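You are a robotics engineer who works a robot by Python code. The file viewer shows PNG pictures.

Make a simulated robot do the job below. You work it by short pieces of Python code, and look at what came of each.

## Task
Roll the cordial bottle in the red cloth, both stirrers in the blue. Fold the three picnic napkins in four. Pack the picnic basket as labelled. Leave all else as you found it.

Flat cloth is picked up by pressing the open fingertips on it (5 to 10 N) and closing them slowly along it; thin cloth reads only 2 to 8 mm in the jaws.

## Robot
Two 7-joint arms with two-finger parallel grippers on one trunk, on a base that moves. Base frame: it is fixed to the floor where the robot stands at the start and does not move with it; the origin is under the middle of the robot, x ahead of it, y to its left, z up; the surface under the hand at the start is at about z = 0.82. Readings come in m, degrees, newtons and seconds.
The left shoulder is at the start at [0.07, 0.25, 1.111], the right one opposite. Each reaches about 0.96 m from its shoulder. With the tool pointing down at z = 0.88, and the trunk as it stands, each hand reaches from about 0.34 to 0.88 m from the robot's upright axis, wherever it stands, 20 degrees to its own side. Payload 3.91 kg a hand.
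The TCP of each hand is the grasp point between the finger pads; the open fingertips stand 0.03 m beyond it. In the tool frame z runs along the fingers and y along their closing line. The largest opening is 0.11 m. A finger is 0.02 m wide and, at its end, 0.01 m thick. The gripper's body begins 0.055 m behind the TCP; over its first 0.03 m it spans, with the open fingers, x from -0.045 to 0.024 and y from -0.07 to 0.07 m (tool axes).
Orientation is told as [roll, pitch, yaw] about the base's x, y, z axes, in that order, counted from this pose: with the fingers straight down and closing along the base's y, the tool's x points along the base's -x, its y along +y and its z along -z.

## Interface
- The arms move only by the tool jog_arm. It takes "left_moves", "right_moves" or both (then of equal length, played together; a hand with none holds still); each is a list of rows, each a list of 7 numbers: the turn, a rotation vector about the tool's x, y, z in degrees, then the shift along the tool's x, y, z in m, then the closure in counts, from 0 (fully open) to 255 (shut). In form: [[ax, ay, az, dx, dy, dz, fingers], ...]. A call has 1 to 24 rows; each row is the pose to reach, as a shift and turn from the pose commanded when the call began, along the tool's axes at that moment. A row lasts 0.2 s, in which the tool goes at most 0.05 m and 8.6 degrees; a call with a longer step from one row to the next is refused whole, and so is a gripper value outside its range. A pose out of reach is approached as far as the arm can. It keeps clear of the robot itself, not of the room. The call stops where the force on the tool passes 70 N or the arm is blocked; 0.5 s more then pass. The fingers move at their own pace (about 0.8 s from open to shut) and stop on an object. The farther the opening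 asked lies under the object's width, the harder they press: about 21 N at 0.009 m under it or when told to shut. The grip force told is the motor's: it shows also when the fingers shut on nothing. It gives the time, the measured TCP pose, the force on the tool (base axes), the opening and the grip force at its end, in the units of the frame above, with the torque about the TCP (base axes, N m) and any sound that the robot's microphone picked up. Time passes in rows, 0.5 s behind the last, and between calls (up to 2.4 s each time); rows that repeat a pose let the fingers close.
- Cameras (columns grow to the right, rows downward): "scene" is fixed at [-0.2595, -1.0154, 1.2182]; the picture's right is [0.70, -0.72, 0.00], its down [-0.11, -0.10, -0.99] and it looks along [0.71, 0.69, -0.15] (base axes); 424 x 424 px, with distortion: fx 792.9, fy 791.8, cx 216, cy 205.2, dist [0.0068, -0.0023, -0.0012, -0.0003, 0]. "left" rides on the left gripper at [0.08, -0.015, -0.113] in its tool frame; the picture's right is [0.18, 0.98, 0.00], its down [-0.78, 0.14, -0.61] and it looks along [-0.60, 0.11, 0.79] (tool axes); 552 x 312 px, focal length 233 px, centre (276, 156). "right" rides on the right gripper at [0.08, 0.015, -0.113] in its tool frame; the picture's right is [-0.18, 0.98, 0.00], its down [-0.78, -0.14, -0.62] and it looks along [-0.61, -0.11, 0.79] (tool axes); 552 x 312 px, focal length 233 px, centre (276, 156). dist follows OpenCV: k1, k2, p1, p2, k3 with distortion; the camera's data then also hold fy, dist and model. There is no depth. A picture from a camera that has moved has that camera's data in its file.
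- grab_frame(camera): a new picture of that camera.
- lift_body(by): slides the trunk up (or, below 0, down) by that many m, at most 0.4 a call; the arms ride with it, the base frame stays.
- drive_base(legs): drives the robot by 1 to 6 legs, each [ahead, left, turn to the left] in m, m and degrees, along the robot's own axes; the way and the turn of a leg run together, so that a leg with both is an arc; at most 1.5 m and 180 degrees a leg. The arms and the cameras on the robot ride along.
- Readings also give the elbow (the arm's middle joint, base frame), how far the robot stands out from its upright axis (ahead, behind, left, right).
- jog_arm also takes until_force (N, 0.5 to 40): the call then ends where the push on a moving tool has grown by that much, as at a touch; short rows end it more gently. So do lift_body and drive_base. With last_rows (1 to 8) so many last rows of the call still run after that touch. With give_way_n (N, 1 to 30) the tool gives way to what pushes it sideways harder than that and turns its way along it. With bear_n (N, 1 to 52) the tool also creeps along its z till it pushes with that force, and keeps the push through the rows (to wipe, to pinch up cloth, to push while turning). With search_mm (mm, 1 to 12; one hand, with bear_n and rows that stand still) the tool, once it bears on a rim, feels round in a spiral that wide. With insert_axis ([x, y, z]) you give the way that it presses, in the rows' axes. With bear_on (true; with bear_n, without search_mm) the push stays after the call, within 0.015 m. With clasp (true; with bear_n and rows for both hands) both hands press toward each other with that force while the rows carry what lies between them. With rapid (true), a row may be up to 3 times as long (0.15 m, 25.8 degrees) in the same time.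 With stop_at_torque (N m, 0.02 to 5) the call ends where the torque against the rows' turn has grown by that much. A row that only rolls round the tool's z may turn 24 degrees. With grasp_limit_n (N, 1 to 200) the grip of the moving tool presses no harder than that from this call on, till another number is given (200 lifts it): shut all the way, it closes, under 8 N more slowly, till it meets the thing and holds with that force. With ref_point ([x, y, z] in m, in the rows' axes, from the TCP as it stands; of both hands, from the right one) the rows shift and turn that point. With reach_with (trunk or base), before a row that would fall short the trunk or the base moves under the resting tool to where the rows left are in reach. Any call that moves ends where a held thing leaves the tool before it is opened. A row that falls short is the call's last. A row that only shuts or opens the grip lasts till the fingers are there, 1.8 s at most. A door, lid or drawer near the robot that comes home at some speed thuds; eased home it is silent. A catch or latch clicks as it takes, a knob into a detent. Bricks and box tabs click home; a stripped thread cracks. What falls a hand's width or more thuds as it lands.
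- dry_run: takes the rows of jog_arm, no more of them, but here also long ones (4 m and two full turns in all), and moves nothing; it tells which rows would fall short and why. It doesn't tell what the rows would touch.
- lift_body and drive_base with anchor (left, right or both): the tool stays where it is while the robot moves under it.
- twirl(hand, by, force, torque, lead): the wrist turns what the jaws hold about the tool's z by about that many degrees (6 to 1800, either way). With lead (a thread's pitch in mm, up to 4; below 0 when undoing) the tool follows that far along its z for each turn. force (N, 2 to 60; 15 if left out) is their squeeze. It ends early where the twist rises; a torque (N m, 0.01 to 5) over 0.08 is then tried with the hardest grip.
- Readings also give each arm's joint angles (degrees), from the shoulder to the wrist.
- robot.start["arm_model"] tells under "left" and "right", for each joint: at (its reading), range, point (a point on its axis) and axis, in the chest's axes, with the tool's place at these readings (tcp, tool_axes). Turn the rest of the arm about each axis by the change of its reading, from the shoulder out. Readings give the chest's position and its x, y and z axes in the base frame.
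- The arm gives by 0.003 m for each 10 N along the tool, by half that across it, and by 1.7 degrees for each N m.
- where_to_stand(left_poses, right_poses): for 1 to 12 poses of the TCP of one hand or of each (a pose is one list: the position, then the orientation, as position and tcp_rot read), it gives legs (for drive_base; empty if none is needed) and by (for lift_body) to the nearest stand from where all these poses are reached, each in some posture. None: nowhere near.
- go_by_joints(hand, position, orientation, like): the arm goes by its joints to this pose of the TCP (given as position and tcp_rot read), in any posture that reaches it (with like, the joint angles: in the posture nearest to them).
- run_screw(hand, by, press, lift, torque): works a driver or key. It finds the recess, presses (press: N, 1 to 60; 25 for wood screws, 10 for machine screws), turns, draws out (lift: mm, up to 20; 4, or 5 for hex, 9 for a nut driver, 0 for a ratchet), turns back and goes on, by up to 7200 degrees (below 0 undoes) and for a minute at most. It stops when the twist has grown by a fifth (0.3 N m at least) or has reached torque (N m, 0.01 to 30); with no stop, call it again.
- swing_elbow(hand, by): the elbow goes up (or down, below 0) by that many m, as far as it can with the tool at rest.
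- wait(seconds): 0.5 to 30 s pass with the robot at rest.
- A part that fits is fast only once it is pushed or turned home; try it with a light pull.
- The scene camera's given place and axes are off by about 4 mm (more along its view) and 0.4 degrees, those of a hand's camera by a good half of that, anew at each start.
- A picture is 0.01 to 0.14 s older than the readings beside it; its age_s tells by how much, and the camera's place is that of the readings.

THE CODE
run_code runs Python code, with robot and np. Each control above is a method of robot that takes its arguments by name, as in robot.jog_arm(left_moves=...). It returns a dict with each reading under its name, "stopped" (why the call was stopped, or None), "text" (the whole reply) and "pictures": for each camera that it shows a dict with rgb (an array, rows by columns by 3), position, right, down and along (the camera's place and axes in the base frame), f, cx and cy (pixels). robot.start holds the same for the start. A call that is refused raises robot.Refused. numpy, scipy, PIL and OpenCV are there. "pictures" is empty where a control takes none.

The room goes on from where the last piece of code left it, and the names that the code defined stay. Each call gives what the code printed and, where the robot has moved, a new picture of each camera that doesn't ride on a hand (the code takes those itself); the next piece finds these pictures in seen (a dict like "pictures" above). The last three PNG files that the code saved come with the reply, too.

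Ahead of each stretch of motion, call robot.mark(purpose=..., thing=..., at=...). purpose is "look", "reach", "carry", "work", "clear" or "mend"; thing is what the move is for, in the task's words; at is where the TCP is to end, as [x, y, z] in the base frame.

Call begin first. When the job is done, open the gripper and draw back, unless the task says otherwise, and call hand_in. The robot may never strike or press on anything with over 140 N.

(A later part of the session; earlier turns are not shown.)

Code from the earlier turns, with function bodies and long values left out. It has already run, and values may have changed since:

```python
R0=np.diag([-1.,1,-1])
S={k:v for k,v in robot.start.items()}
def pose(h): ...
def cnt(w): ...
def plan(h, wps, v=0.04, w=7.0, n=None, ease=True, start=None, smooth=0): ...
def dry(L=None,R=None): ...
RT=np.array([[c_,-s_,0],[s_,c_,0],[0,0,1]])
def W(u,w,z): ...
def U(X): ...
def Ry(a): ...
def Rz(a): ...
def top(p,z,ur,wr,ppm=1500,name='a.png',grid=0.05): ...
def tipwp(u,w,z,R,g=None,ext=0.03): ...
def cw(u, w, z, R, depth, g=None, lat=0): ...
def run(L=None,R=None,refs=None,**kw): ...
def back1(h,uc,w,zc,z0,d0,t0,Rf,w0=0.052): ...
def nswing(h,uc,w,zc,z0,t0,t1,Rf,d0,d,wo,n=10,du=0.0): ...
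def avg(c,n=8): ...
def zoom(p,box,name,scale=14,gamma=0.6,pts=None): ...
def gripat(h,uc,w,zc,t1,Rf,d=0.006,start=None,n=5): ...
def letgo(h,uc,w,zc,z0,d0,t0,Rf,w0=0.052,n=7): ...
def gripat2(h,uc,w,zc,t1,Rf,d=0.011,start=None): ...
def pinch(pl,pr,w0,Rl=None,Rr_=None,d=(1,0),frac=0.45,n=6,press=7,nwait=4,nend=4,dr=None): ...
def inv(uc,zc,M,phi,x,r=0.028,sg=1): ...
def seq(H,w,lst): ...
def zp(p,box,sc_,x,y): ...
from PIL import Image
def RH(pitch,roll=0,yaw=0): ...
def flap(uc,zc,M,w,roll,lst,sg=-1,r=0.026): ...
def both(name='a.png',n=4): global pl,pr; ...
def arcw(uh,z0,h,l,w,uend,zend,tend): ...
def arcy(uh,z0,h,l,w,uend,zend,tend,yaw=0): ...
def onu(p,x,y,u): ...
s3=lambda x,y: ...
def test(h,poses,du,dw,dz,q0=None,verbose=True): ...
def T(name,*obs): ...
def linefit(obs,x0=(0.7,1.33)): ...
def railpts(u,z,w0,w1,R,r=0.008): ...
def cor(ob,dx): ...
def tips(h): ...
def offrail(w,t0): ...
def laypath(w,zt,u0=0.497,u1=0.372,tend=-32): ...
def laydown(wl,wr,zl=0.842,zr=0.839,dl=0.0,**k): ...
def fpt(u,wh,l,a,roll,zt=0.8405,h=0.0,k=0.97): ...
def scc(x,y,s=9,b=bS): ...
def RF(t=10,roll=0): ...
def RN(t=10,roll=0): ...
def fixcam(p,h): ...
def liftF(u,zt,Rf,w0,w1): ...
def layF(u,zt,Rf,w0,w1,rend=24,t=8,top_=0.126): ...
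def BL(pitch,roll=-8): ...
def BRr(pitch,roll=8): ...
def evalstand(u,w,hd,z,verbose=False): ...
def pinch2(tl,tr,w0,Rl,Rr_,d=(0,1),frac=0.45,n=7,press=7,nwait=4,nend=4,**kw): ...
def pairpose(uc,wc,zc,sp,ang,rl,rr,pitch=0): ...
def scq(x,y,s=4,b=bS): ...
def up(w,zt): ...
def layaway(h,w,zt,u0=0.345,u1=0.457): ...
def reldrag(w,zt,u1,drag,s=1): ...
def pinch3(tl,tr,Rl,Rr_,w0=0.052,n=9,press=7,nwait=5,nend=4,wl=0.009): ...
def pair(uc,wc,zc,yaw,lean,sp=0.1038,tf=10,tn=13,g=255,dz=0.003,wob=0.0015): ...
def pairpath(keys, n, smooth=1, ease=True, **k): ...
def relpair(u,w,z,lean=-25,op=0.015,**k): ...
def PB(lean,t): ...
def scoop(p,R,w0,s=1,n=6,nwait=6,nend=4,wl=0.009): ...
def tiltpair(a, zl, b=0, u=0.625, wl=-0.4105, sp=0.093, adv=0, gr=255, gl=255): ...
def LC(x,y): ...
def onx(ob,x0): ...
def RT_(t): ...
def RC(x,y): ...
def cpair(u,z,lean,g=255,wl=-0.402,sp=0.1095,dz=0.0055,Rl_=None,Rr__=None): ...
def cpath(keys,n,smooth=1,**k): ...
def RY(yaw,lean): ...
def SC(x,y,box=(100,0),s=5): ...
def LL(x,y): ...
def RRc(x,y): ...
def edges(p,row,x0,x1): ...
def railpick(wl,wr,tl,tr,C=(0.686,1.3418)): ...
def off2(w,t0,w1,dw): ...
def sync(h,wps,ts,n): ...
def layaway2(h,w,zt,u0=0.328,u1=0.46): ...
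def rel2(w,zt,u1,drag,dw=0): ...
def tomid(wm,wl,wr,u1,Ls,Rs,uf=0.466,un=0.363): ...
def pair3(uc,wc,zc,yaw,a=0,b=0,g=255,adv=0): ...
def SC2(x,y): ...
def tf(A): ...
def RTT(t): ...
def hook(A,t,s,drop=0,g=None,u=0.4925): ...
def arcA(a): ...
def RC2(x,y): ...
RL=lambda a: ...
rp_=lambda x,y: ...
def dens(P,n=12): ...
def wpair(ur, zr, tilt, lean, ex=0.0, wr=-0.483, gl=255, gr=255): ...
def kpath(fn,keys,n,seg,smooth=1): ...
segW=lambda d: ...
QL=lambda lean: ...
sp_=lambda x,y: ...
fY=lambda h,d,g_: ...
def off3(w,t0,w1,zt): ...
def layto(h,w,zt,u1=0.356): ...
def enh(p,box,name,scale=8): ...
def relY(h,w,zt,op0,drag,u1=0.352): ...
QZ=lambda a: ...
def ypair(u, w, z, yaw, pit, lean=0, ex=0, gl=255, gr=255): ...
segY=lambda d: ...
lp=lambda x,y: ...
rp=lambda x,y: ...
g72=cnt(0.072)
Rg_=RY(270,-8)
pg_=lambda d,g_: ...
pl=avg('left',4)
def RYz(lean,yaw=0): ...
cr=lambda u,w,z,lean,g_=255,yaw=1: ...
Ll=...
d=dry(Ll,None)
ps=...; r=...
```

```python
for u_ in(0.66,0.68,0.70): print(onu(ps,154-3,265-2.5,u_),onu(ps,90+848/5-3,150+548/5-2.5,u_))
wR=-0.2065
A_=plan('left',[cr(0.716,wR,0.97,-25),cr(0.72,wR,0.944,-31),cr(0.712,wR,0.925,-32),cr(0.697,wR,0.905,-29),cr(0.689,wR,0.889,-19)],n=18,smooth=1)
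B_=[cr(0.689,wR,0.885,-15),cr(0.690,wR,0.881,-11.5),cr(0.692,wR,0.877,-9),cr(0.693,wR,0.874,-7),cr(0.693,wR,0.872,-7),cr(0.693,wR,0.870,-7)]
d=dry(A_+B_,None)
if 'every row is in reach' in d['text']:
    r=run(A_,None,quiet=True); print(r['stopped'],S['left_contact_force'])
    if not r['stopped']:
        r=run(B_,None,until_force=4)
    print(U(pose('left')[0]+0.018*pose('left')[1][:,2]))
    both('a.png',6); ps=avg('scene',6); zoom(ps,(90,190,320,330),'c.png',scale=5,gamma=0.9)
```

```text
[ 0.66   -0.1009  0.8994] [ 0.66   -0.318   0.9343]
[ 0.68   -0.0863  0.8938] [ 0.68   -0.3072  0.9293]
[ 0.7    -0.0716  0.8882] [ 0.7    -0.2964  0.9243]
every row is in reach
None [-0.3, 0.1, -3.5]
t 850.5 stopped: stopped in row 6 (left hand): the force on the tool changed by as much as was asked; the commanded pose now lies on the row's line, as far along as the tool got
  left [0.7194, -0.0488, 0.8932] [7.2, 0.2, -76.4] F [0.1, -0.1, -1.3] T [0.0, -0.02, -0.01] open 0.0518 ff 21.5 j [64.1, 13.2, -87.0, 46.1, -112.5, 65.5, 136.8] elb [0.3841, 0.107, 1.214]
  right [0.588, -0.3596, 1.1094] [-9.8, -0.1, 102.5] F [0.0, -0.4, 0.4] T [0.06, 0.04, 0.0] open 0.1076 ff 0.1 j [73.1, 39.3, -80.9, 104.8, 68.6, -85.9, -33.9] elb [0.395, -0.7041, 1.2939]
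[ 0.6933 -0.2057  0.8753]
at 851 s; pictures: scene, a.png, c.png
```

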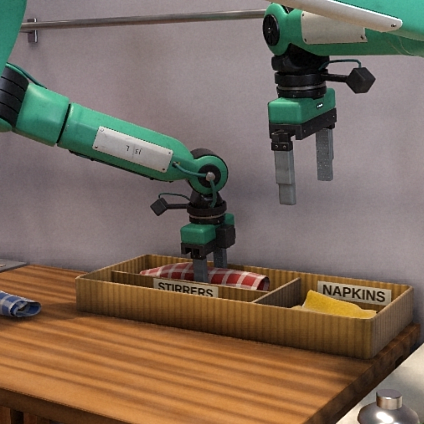

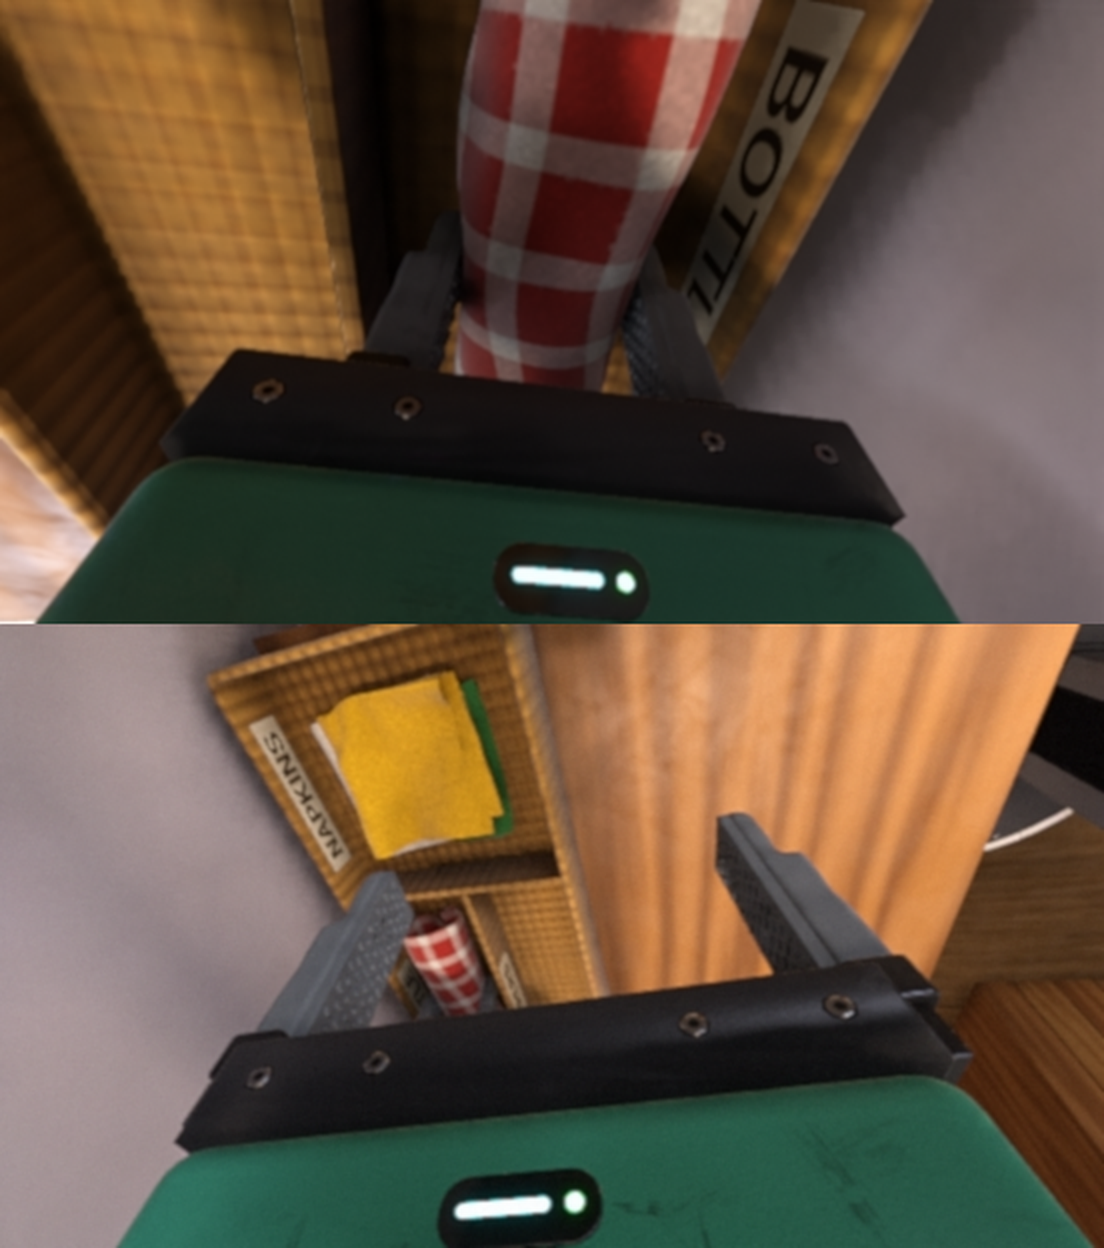

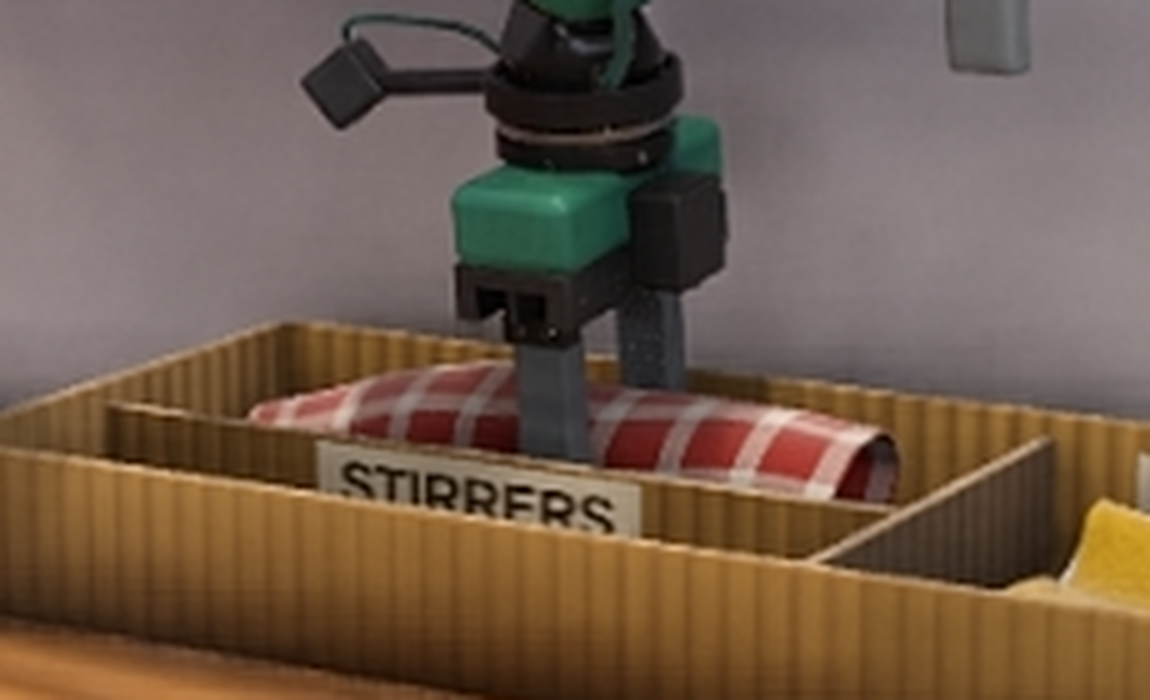

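```python
pr=avg('right',20); pl=avg('left',12)
zoom(pr,(185,130,270,200),'a.png',scale=13,gamma=0.5)
zoom(pl,(150,0,330,190),'b.png',scale=5,gamma=0.4)
```

```text
at 851 s; pictures: a.png, b.png
```

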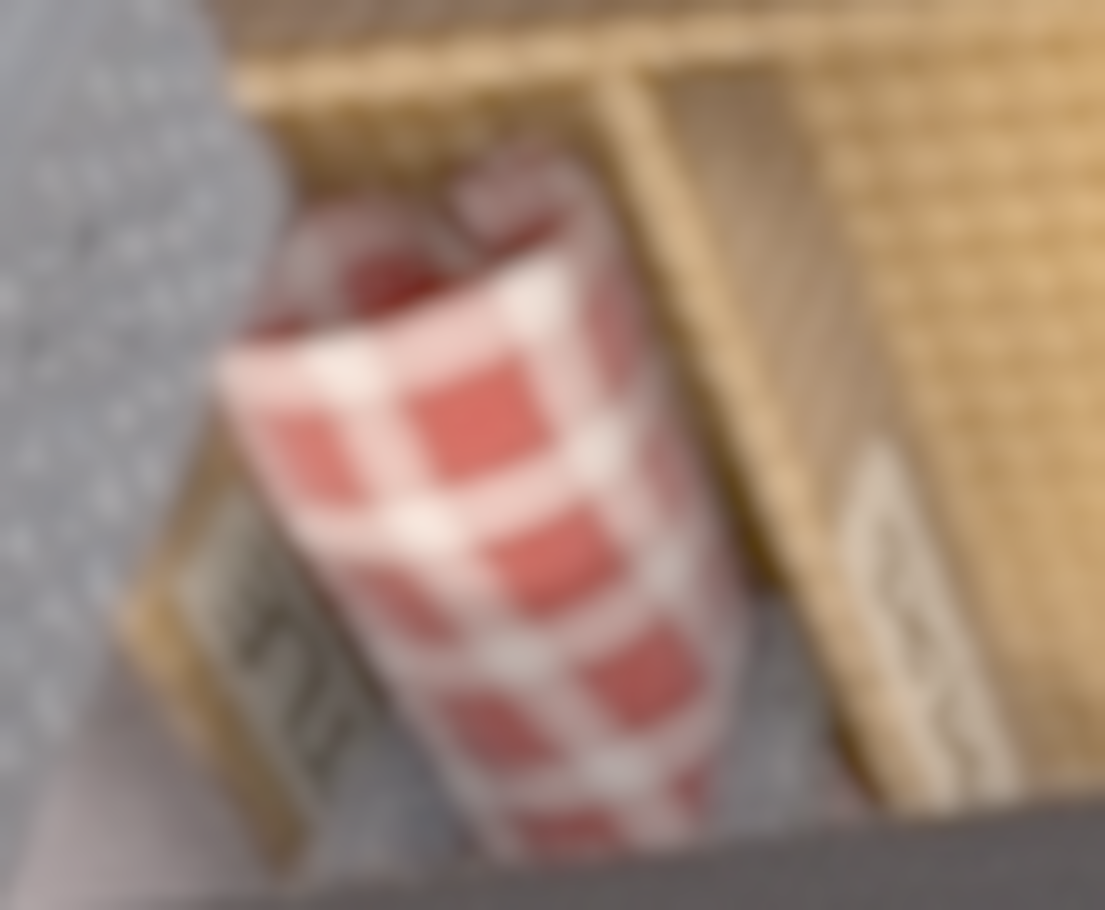

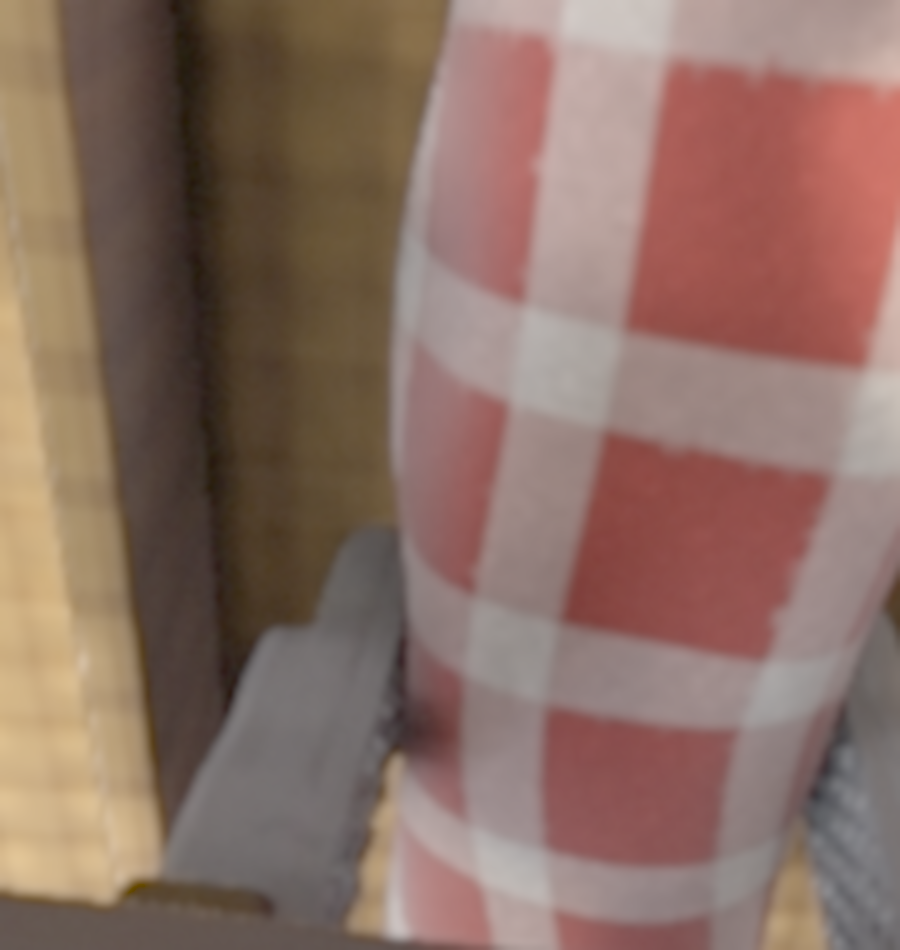

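```python
g63=cnt(0.0635); g68=cnt(0.068)
A_=[cr(0.6935,wR,0.8743,-7),cr(0.694,wR,0.8743,-7,cnt(0.056)),cr(0.695,wR,0.8743,-7,g63),cr(0.695,wR,0.875,-7,g63)]
B_=plan('left',[cr(0.693,wR,0.895,-6,g63),cr(0.689,wR,0.935,-6,g63),cr(0.665,wR+0.015,0.975,-6,g68),cr(0.63,wR+0.06,1.0,-6,g68)],n=10,start=A_[-1],smooth=1)
d=dry(A_+B_,None)
if 'every row is in reach' in d['text']:
    robot.mark(purpose='clear',thing='red roll',at=list(map(float,B_[-1][0])))
    r=run(A_+B_,None)
    both('a.png',6); ps=avg('scene',6); zoom(ps,(90,190,320,330),'c.png',scale=5,gamma=0.9)
    top(fixcam(pl,'left'),0.874,(0.52,0.78),(-0.38,0.0),2600,'b.png',0.02)
```

```text
every row is in reach
t 854.1 stopped: None
  left [0.6453, -0.0033, 1.0174] [6.0, -0.5, -76.3] F [-0.2, 0.3, 0.3] T [-0.03, -0.02, 0.0] open 0.067 ff 0.1 j [69.9, 33.0, -84.6, 81.0, -110.9, 78.1, 148.8] elb [0.345, 0.2341, 1.2681]
  right [0.5879, -0.3594, 1.1096] [-9.8, -0.1, 102.5] F [0.2, -0.6, 0.3] T [0.09, 0.06, 0.01] open 0.1076 ff 0.0 j [73.1, 39.3, -80.9, 104.7, 68.7, -85.9, -34.0] elb [0.3958, -0.7039, 1.2938]
at 854 s; pictures: scene, a.png, c.png, b.png
```

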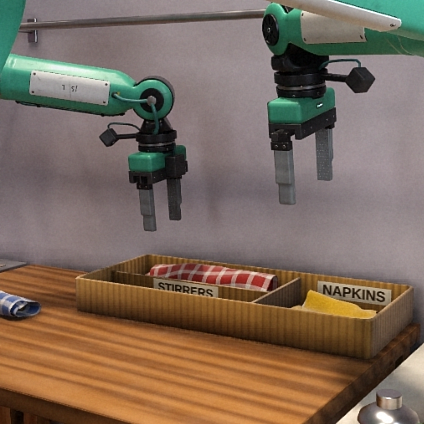

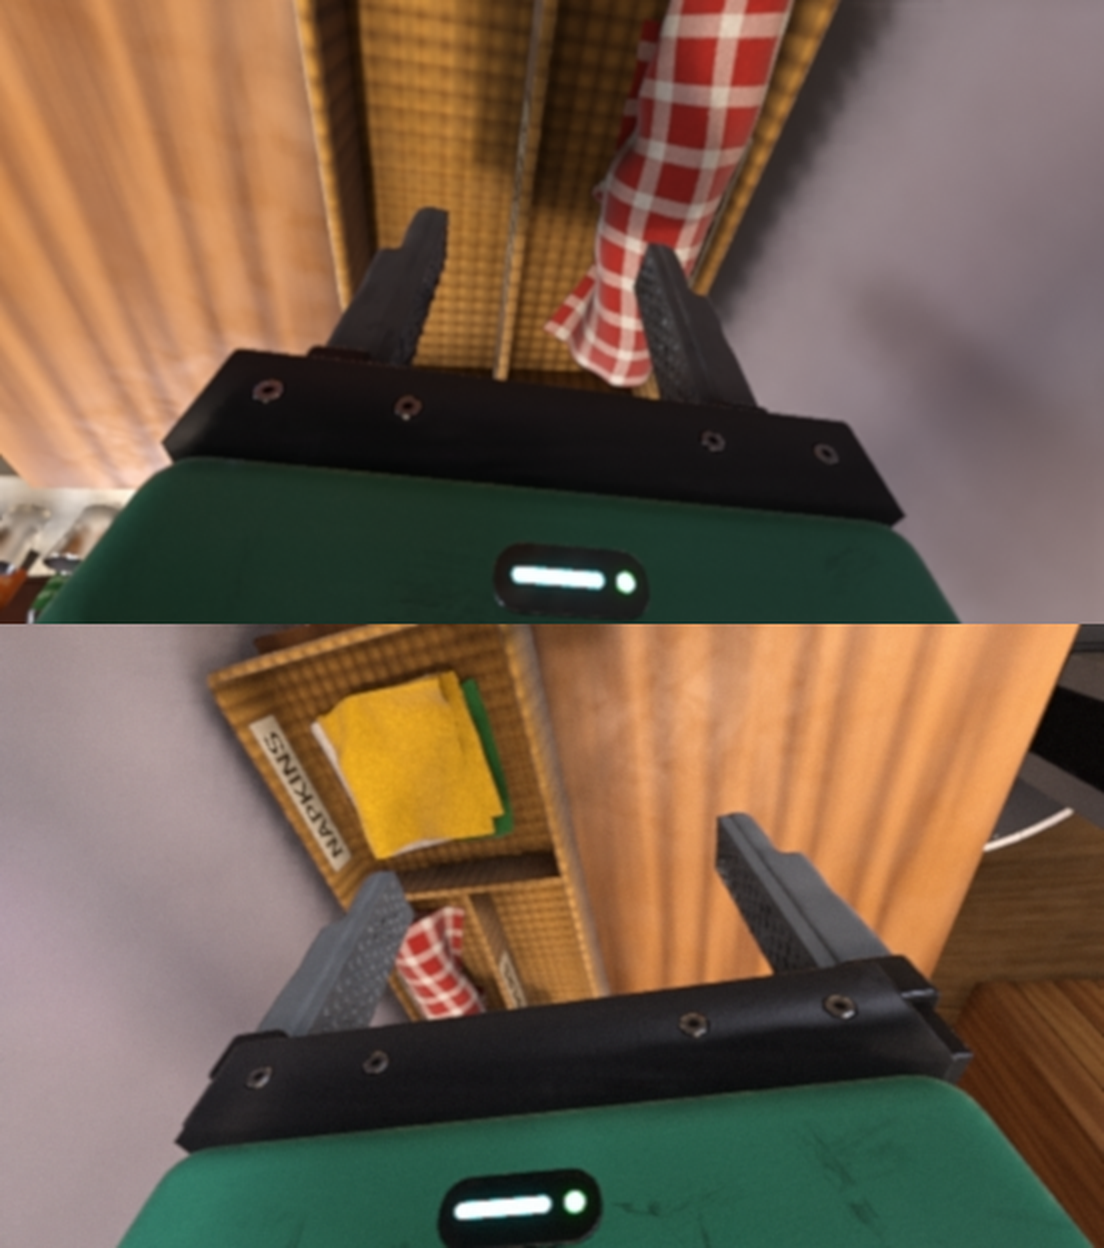

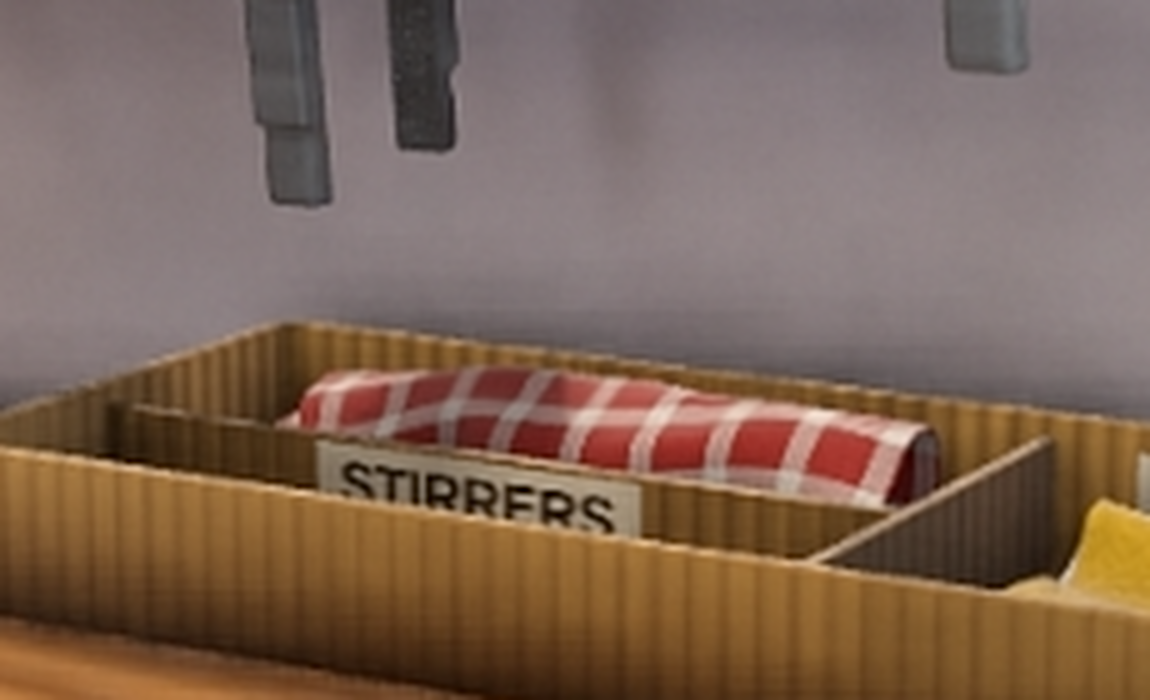

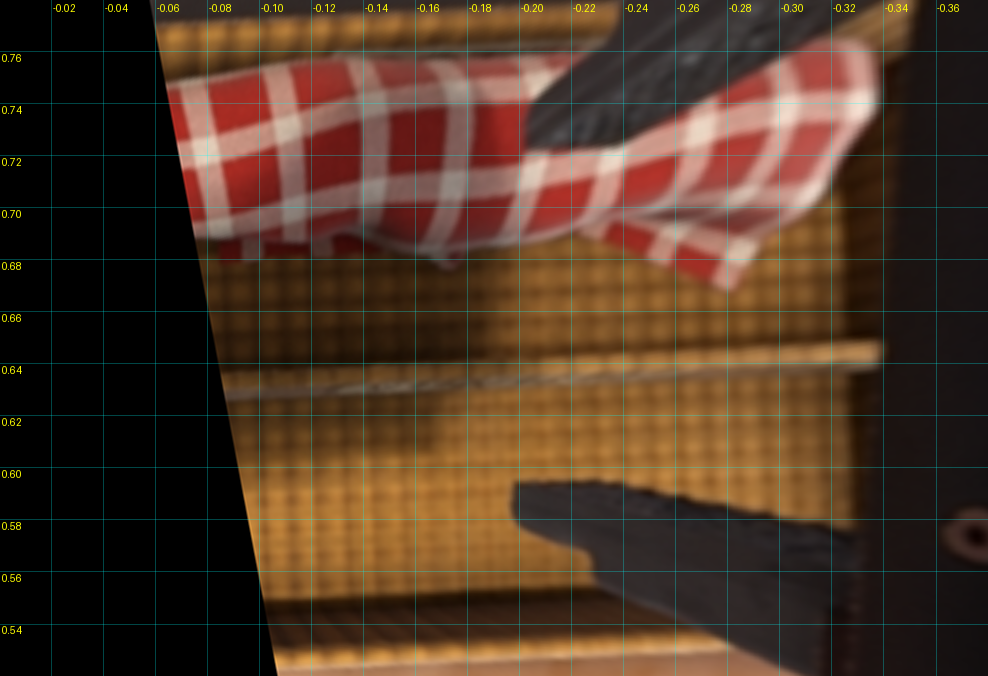

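```python
Rs_=RYz(4,2.5); op_=0.085
def ftip(u,z,w=wR,R_=Rs_,op=op_):
    y_=U(R_[:,1]); y_=y_*np.sign(y_[0]); c=np.array([u,w,z])-(op/2+0.005)*y_
    return tipwp(*c,R_,cnt(op))
A_=plan('left',[ftip(0.725,0.945,wR+0.008),ftip(0.7345,0.912)],n=8,smooth=1)
B_=[ftip(0.7345,z) for z in(0.908,0.904,0.900,0.897,0.895)]
d=dry(A_+B_,None)
robot.mark(purpose='mend',thing='red roll: roll it off the wall to tuck its end under',at=list(map(float,B_[2][0])))
r=run(A_,None,quiet=True); print(r['stopped'],S['left_contact_force'])
r=run(B_,None,until_force=2)
p,R_=pose('left'); y_=U(R_[:,1]); y_*=np.sign(y_[0]); ft=tips('left')+(S['left_opening']/2+0.005)*y_; print(ft)
both('a.png',4); ps=avg('scene',4); zoom(ps,(90,190,320,330),'c.png',scale=5,gamma=0.9)
```

```text
every row is in reach
None [-0.5, 0.0, 0.5]
t 857.9 stopped: stopped in row 5 (left hand): the force on the tool changed by as much as was asked; the commanded pose now lies on the row's line, as far along as the tool got
  left [0.7191, -0.0511, 0.9307] [-3.8, 0.1, -74.8] F [-0.2, -0.1, 1.5] T [0.02, -0.14, 0.01] open 0.0851 ff 0.4 j [67.2, 9.7, -83.7, 37.8, -103.6, 76.5, 129.6] elb [0.3981, 0.0841, 1.233]
  right [0.5878, -0.3599, 1.1096] [-9.8, -0.1, 102.5] F [0.0, -0.6, 0.5] T [0.09, 0.03, 0.01] open 0.1076 ff 0.0 j [73.1, 39.3, -80.9, 104.7, 68.6, -85.9, -34.0] elb [0.3951, -0.7039, 1.2939]
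[ 0.7357 -0.2059  0.8976]
at 858 s; pictures: scene, a.png, c.png
```

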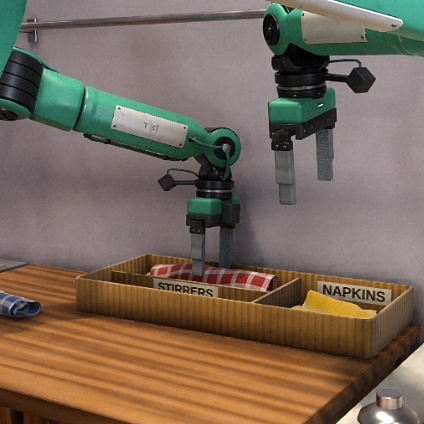

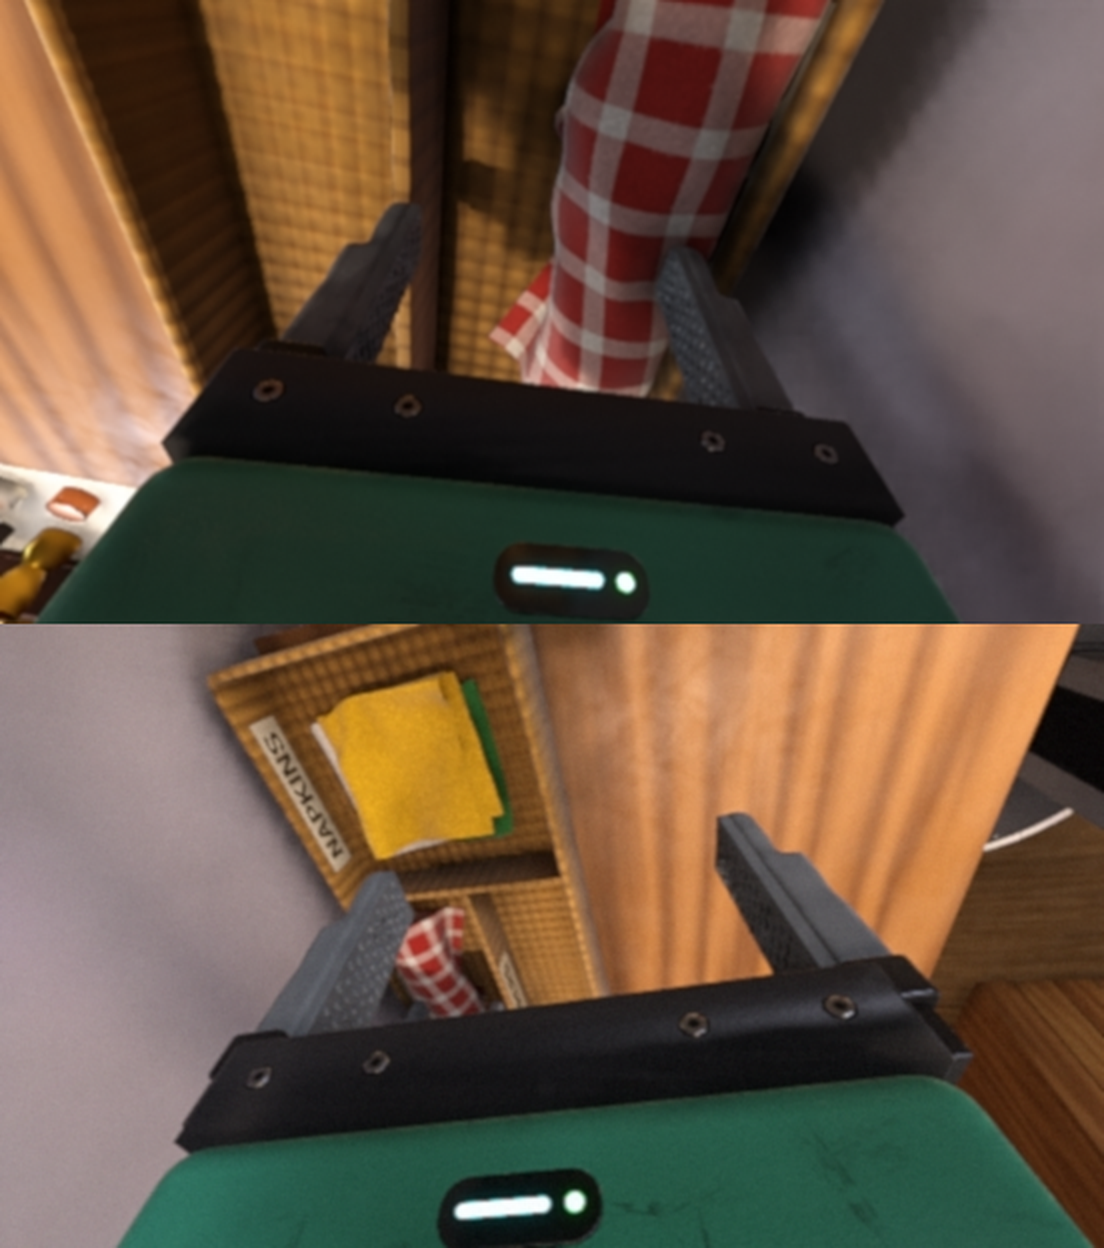

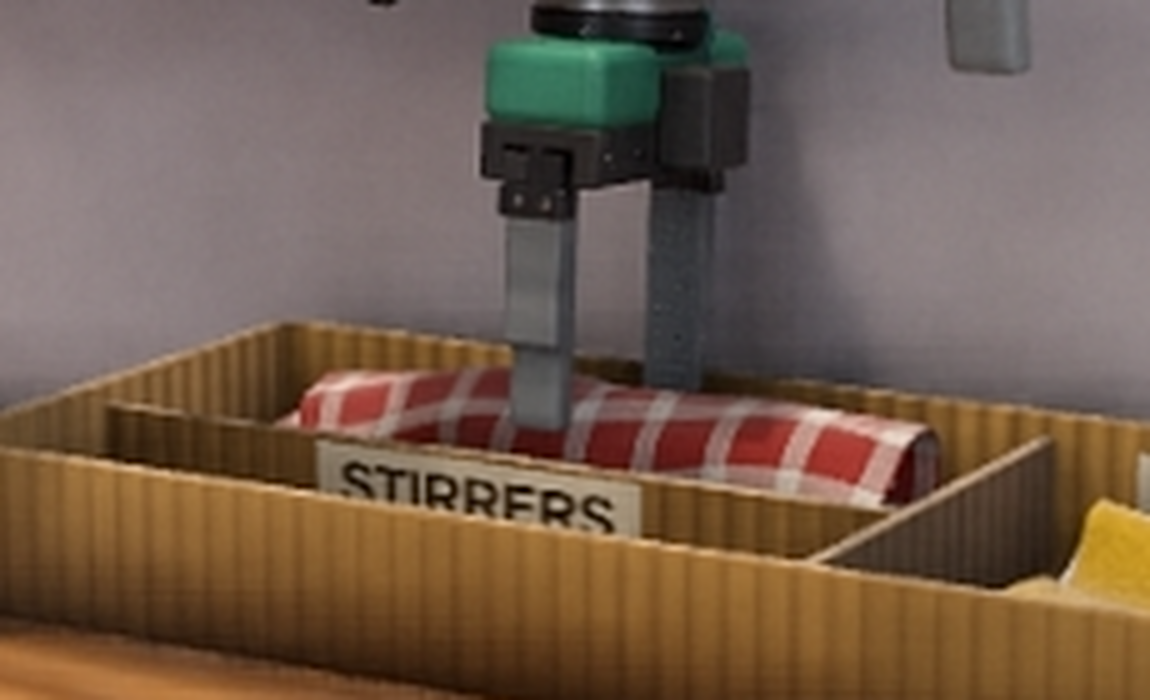

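```python
us=np.linspace(0.7357,0.670,15)[1:]; r_=0.027
def zprof(u):
    x=abs(0.013-(0.7357-u)/2)-0.005; return -(r_-np.sqrt(r_**2-max(x,0)**2))
Q=[ftip(u,0.8974+zprof(u)-zprof(0.7357)) for u in us]
robot.mark(purpose='mend',thing='red roll: roll it off the wall to tuck its end under',at=list(map(float,Q[-1][0])))
r=run(Q,None,bear_n=2.5)
p,R_=pose('left'); ft=tips('left')+(S['left_opening']/2+0.005)*y_; print(ft)
both('a.png',4); ps=avg('scene',4); zoom(ps,(90,190,320,330),'c.png',scale=5,gamma=0.9)
top(fixcam(pl,'left'),0.874,(0.60,0.78),(-0.34,-0.12),4000,'b.png',0.02)
```

```text
t 861.1 stopped: None
  left [0.6539, -0.0658, 0.9269] [-4.0, -0.5, -74.8] F [-0.1, -0.1, 0.2] T [0.05, -0.05, 0.01] open 0.0848 ff 0.1 j [64.5, 19.4, -85.1, 60.9, -106.1, 76.9, 143.3] elb [0.3732, 0.1488, 1.2211]
  right [0.5877, -0.3597, 1.1098] [-9.8, -0.1, 102.5] F [-0.1, -0.9, 0.4] T [0.13, 0.03, 0.01] open 0.1076 ff 0.0 j [73.1, 39.3, -80.9, 104.7, 68.7, -85.9, -34.0] elb [0.3951, -0.7039, 1.2939]
[ 0.6686 -0.2062  0.8938]
at 861 s; pictures: scene, a.png, c.png, b.png
```

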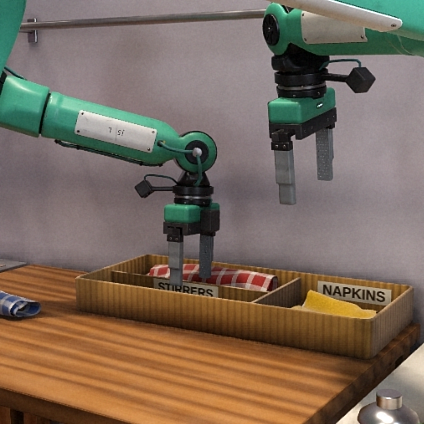

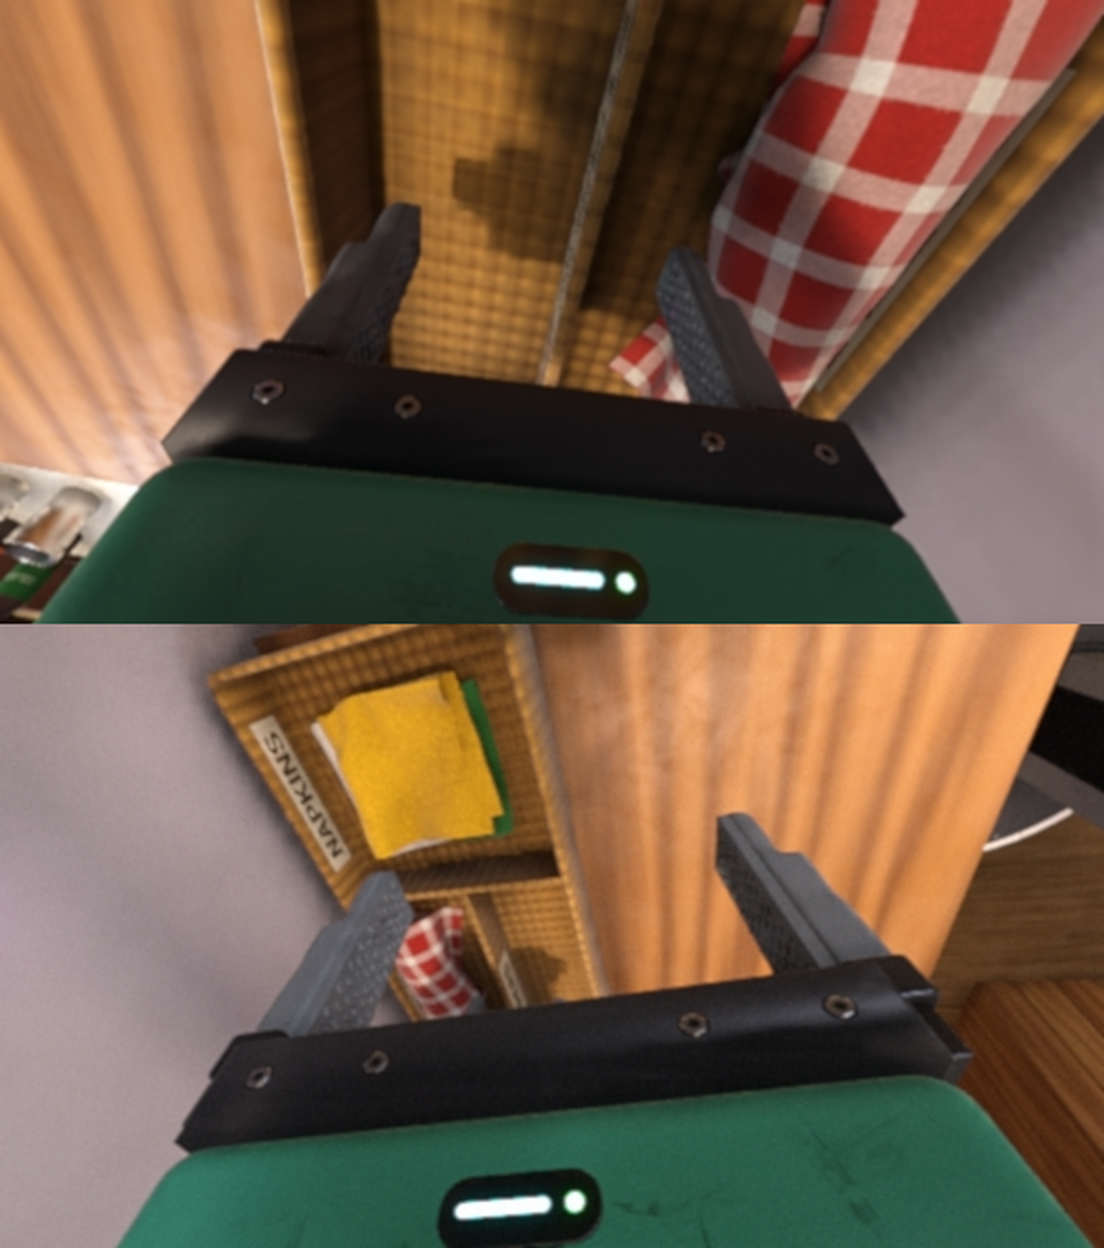

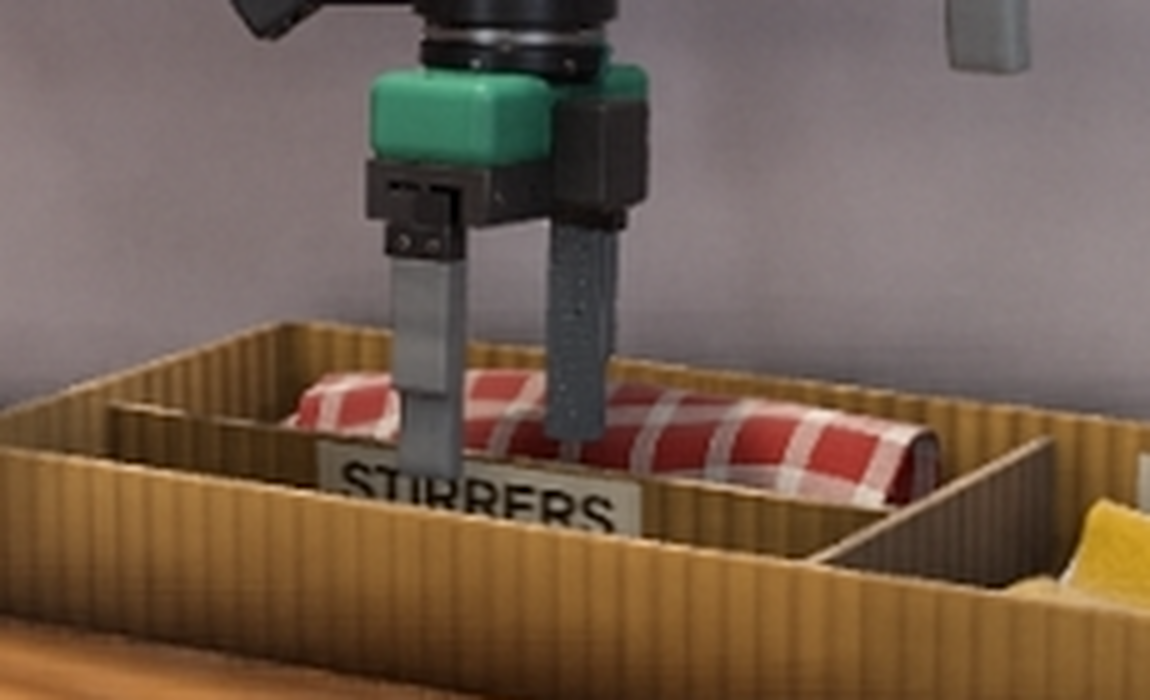

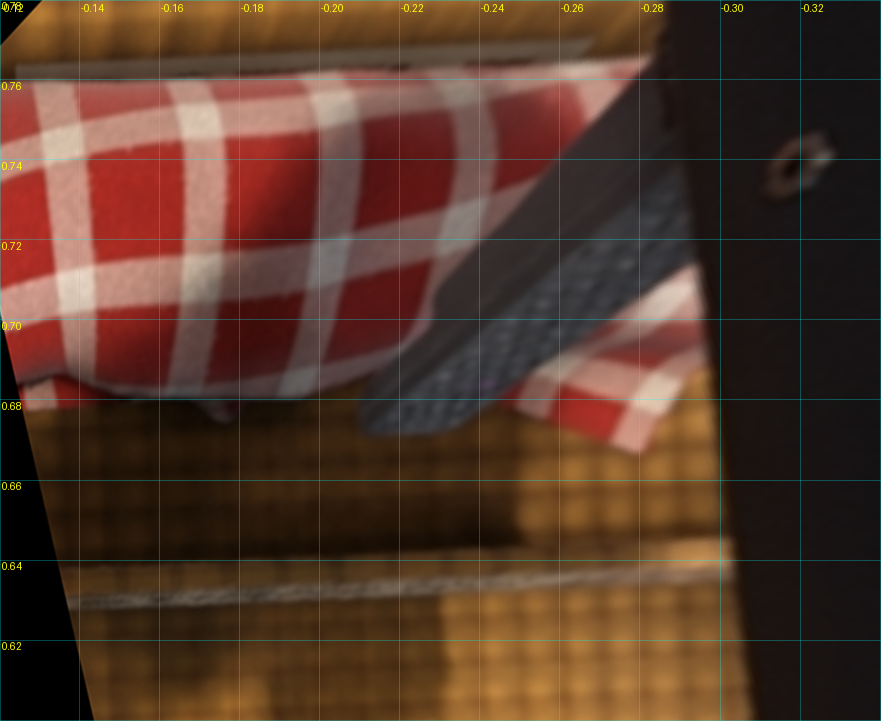

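```python
Ll=plan('left',[tipwp(0.618,-0.203,0.935,RYz(3,2),cnt(0.08)),tipwp(0.57,-0.12,0.975,RYz(0,0),cnt(0.074)),tipwp(0.485,0.07,0.96,RYz(0,0),g68),tipwp(0.468,0.122,0.915,RYz(0,0),g68)],n=17,smooth=1)
d=dry(Ll,None)
if 'every row is in reach' in d['text']:
    robot.mark(purpose='reach',thing='blue roll with the stirrers',at=list(map(float,W(0.468,0.122,0.8735))))
    r=run(Ll,None)
    pl=avg('left',8); Image.fromarray(pl['rgb'].astype(np.uint8)).resize((1104,624),Image.LANCZOS).save('a.png')
    top(fixcam(pl,'left'),0.853,(0.40,0.54),(-0.02,0.22),4500,'b.png',0.02)
    ps=avg('scene',6); zoom(ps,(0,240,130,335),'c.png',scale=8,gamma=0.9)
```

```text
every row is in reach
t 865.7 stopped: None
  left [0.431, 0.2212, 0.9464] [0.1, 0.1, -77.5] F [-0.4, -0.1, 0.5] T [0.03, -0.05, 0.01] open 0.069 ff 0.0 j [55.9, 70.0, -86.4, 103.6, -109.5, 65.3, 136.1] elb [0.1381, 0.388, 1.2989]
  right [0.5879, -0.3584, 1.1096] [-9.8, -0.1, 102.5] F [0.1, -0.6, 0.3] T [0.08, 0.05, 0.0] open 0.1076 ff 0.0 j [73.0, 39.2, -80.9, 104.5, 68.7, -85.8, -34.1] elb [0.3959, -0.7029, 1.2943]
at 866 s; pictures: scene, a.png, b.png, c.png
```

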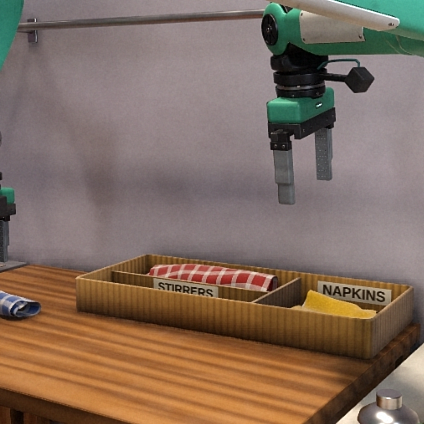

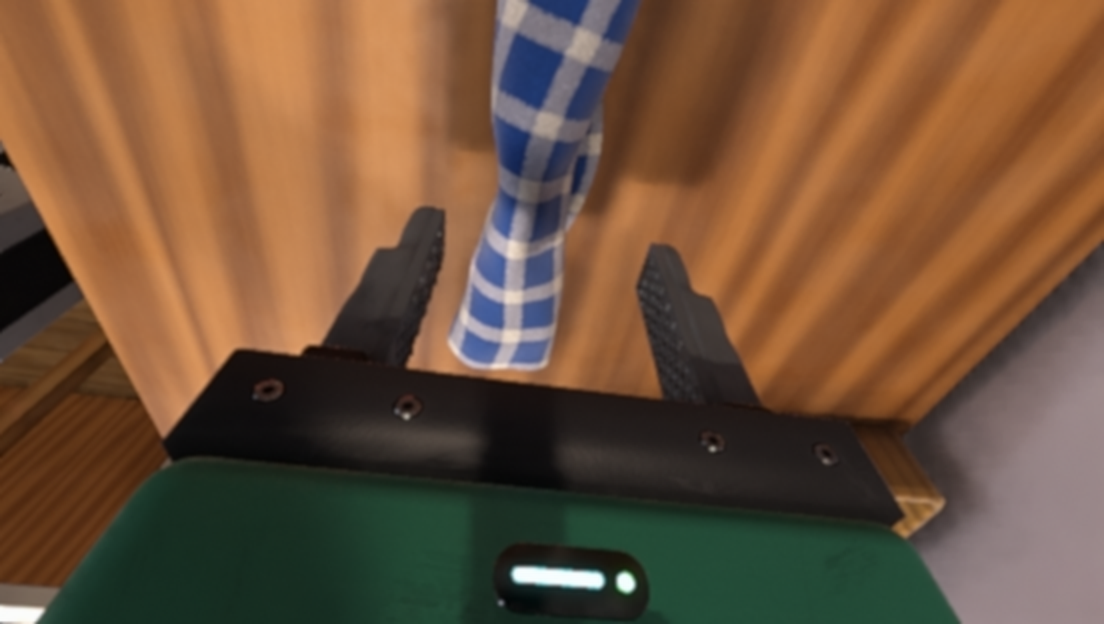

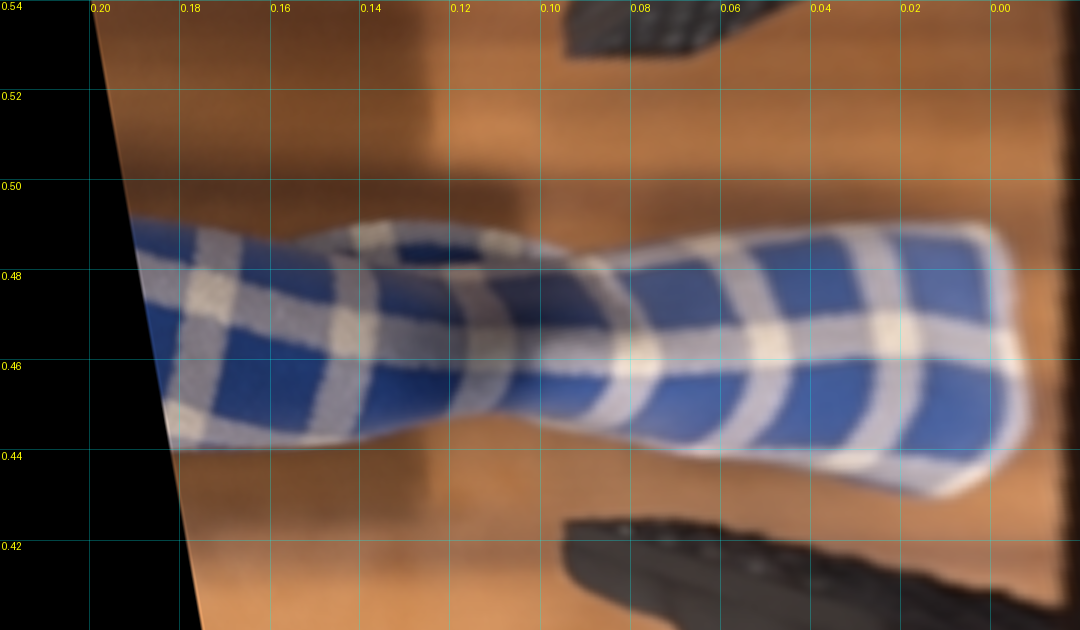

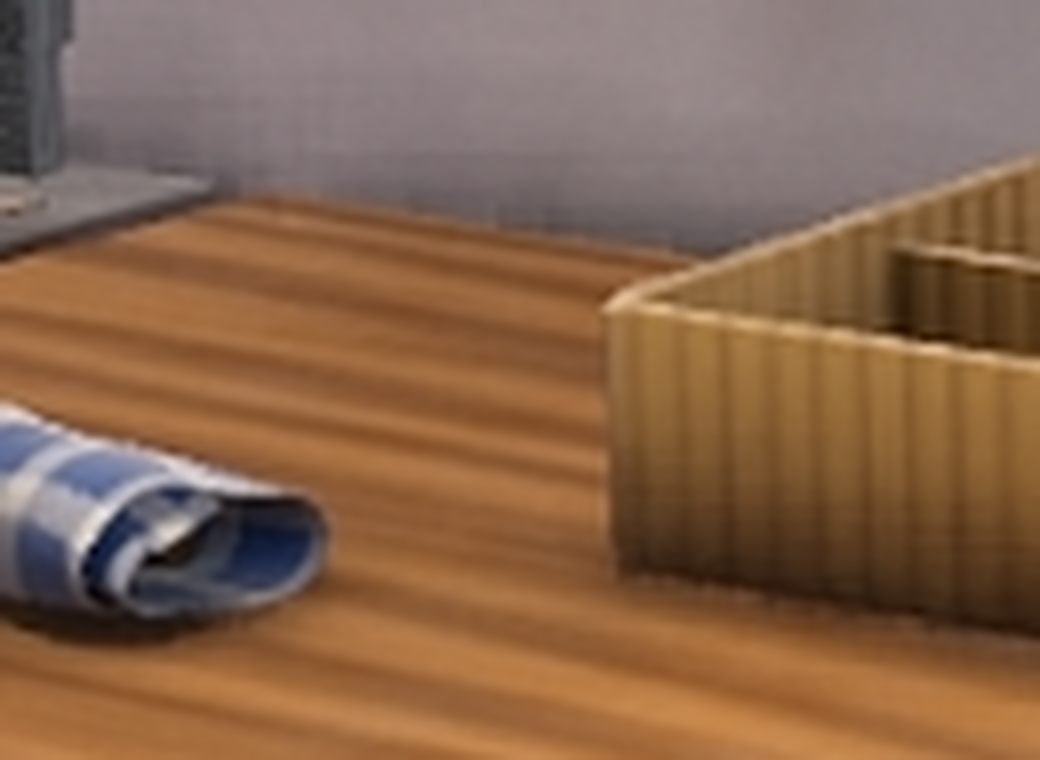

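```python
Rb_=RYz(0,-1.0); pb_=lambda z,g_:(W(0.466,0.122,z),Rb_,g_)
r=run(plan('left',[pb_(0.8735,g68)],n=6),None,quiet=True); print(r['stopped'],S['left_contact_force'],tips('left'))
robot.mark(purpose='reach',thing='blue roll with the stirrers',at=list(map(float,pb_(0.872,0)[0])))
ops=[0.068]*3+list(np.linspace(0.068,0.016,11)[1:])+[0]*3
r=run([pb_(0.8725,cnt(o)) for o in ops],None,bear_n=4,grasp_limit_n=12)
print(tips('left'))
pl=avg('left',6); Image.fromarray(pl['rgb'].astype(np.uint8)).resize((1104,624),Image.LANCZOS).save('a.png')
ps=avg('scene',6); zoom(ps,(0,240,130,335),'c.png',scale=8,gamma=0.9)
```

```text
None [-0.2, 0.3, 0.3] [0.4652 0.1226 0.8433]
t 871.3 stopped: None
  left [0.4278, 0.2213, 0.8721] [-0.4, 0.0, -78.4] F [-0.5, 0.6, 3.2] T [0.0, -0.05, 0.03] open 0.0195 ff 12.7 j [51.3, 64.9, -89.5, 95.5, -111.9, 58.0, 134.5] elb [0.156, 0.374, 1.267]
  right [0.5878, -0.3588, 1.1096] [-9.8, -0.1, 102.5] F [0.1, -0.7, 0.4] T [0.1, 0.04, 0.01] open 0.1076 ff 0.1 j [73.1, 39.2, -80.9, 104.4, 68.7, -85.9, -34.2] elb [0.3961, -0.7031, 1.293]
[0.4658 0.1218 0.8421]
at 871 s; pictures: scene, a.png, c.png
```

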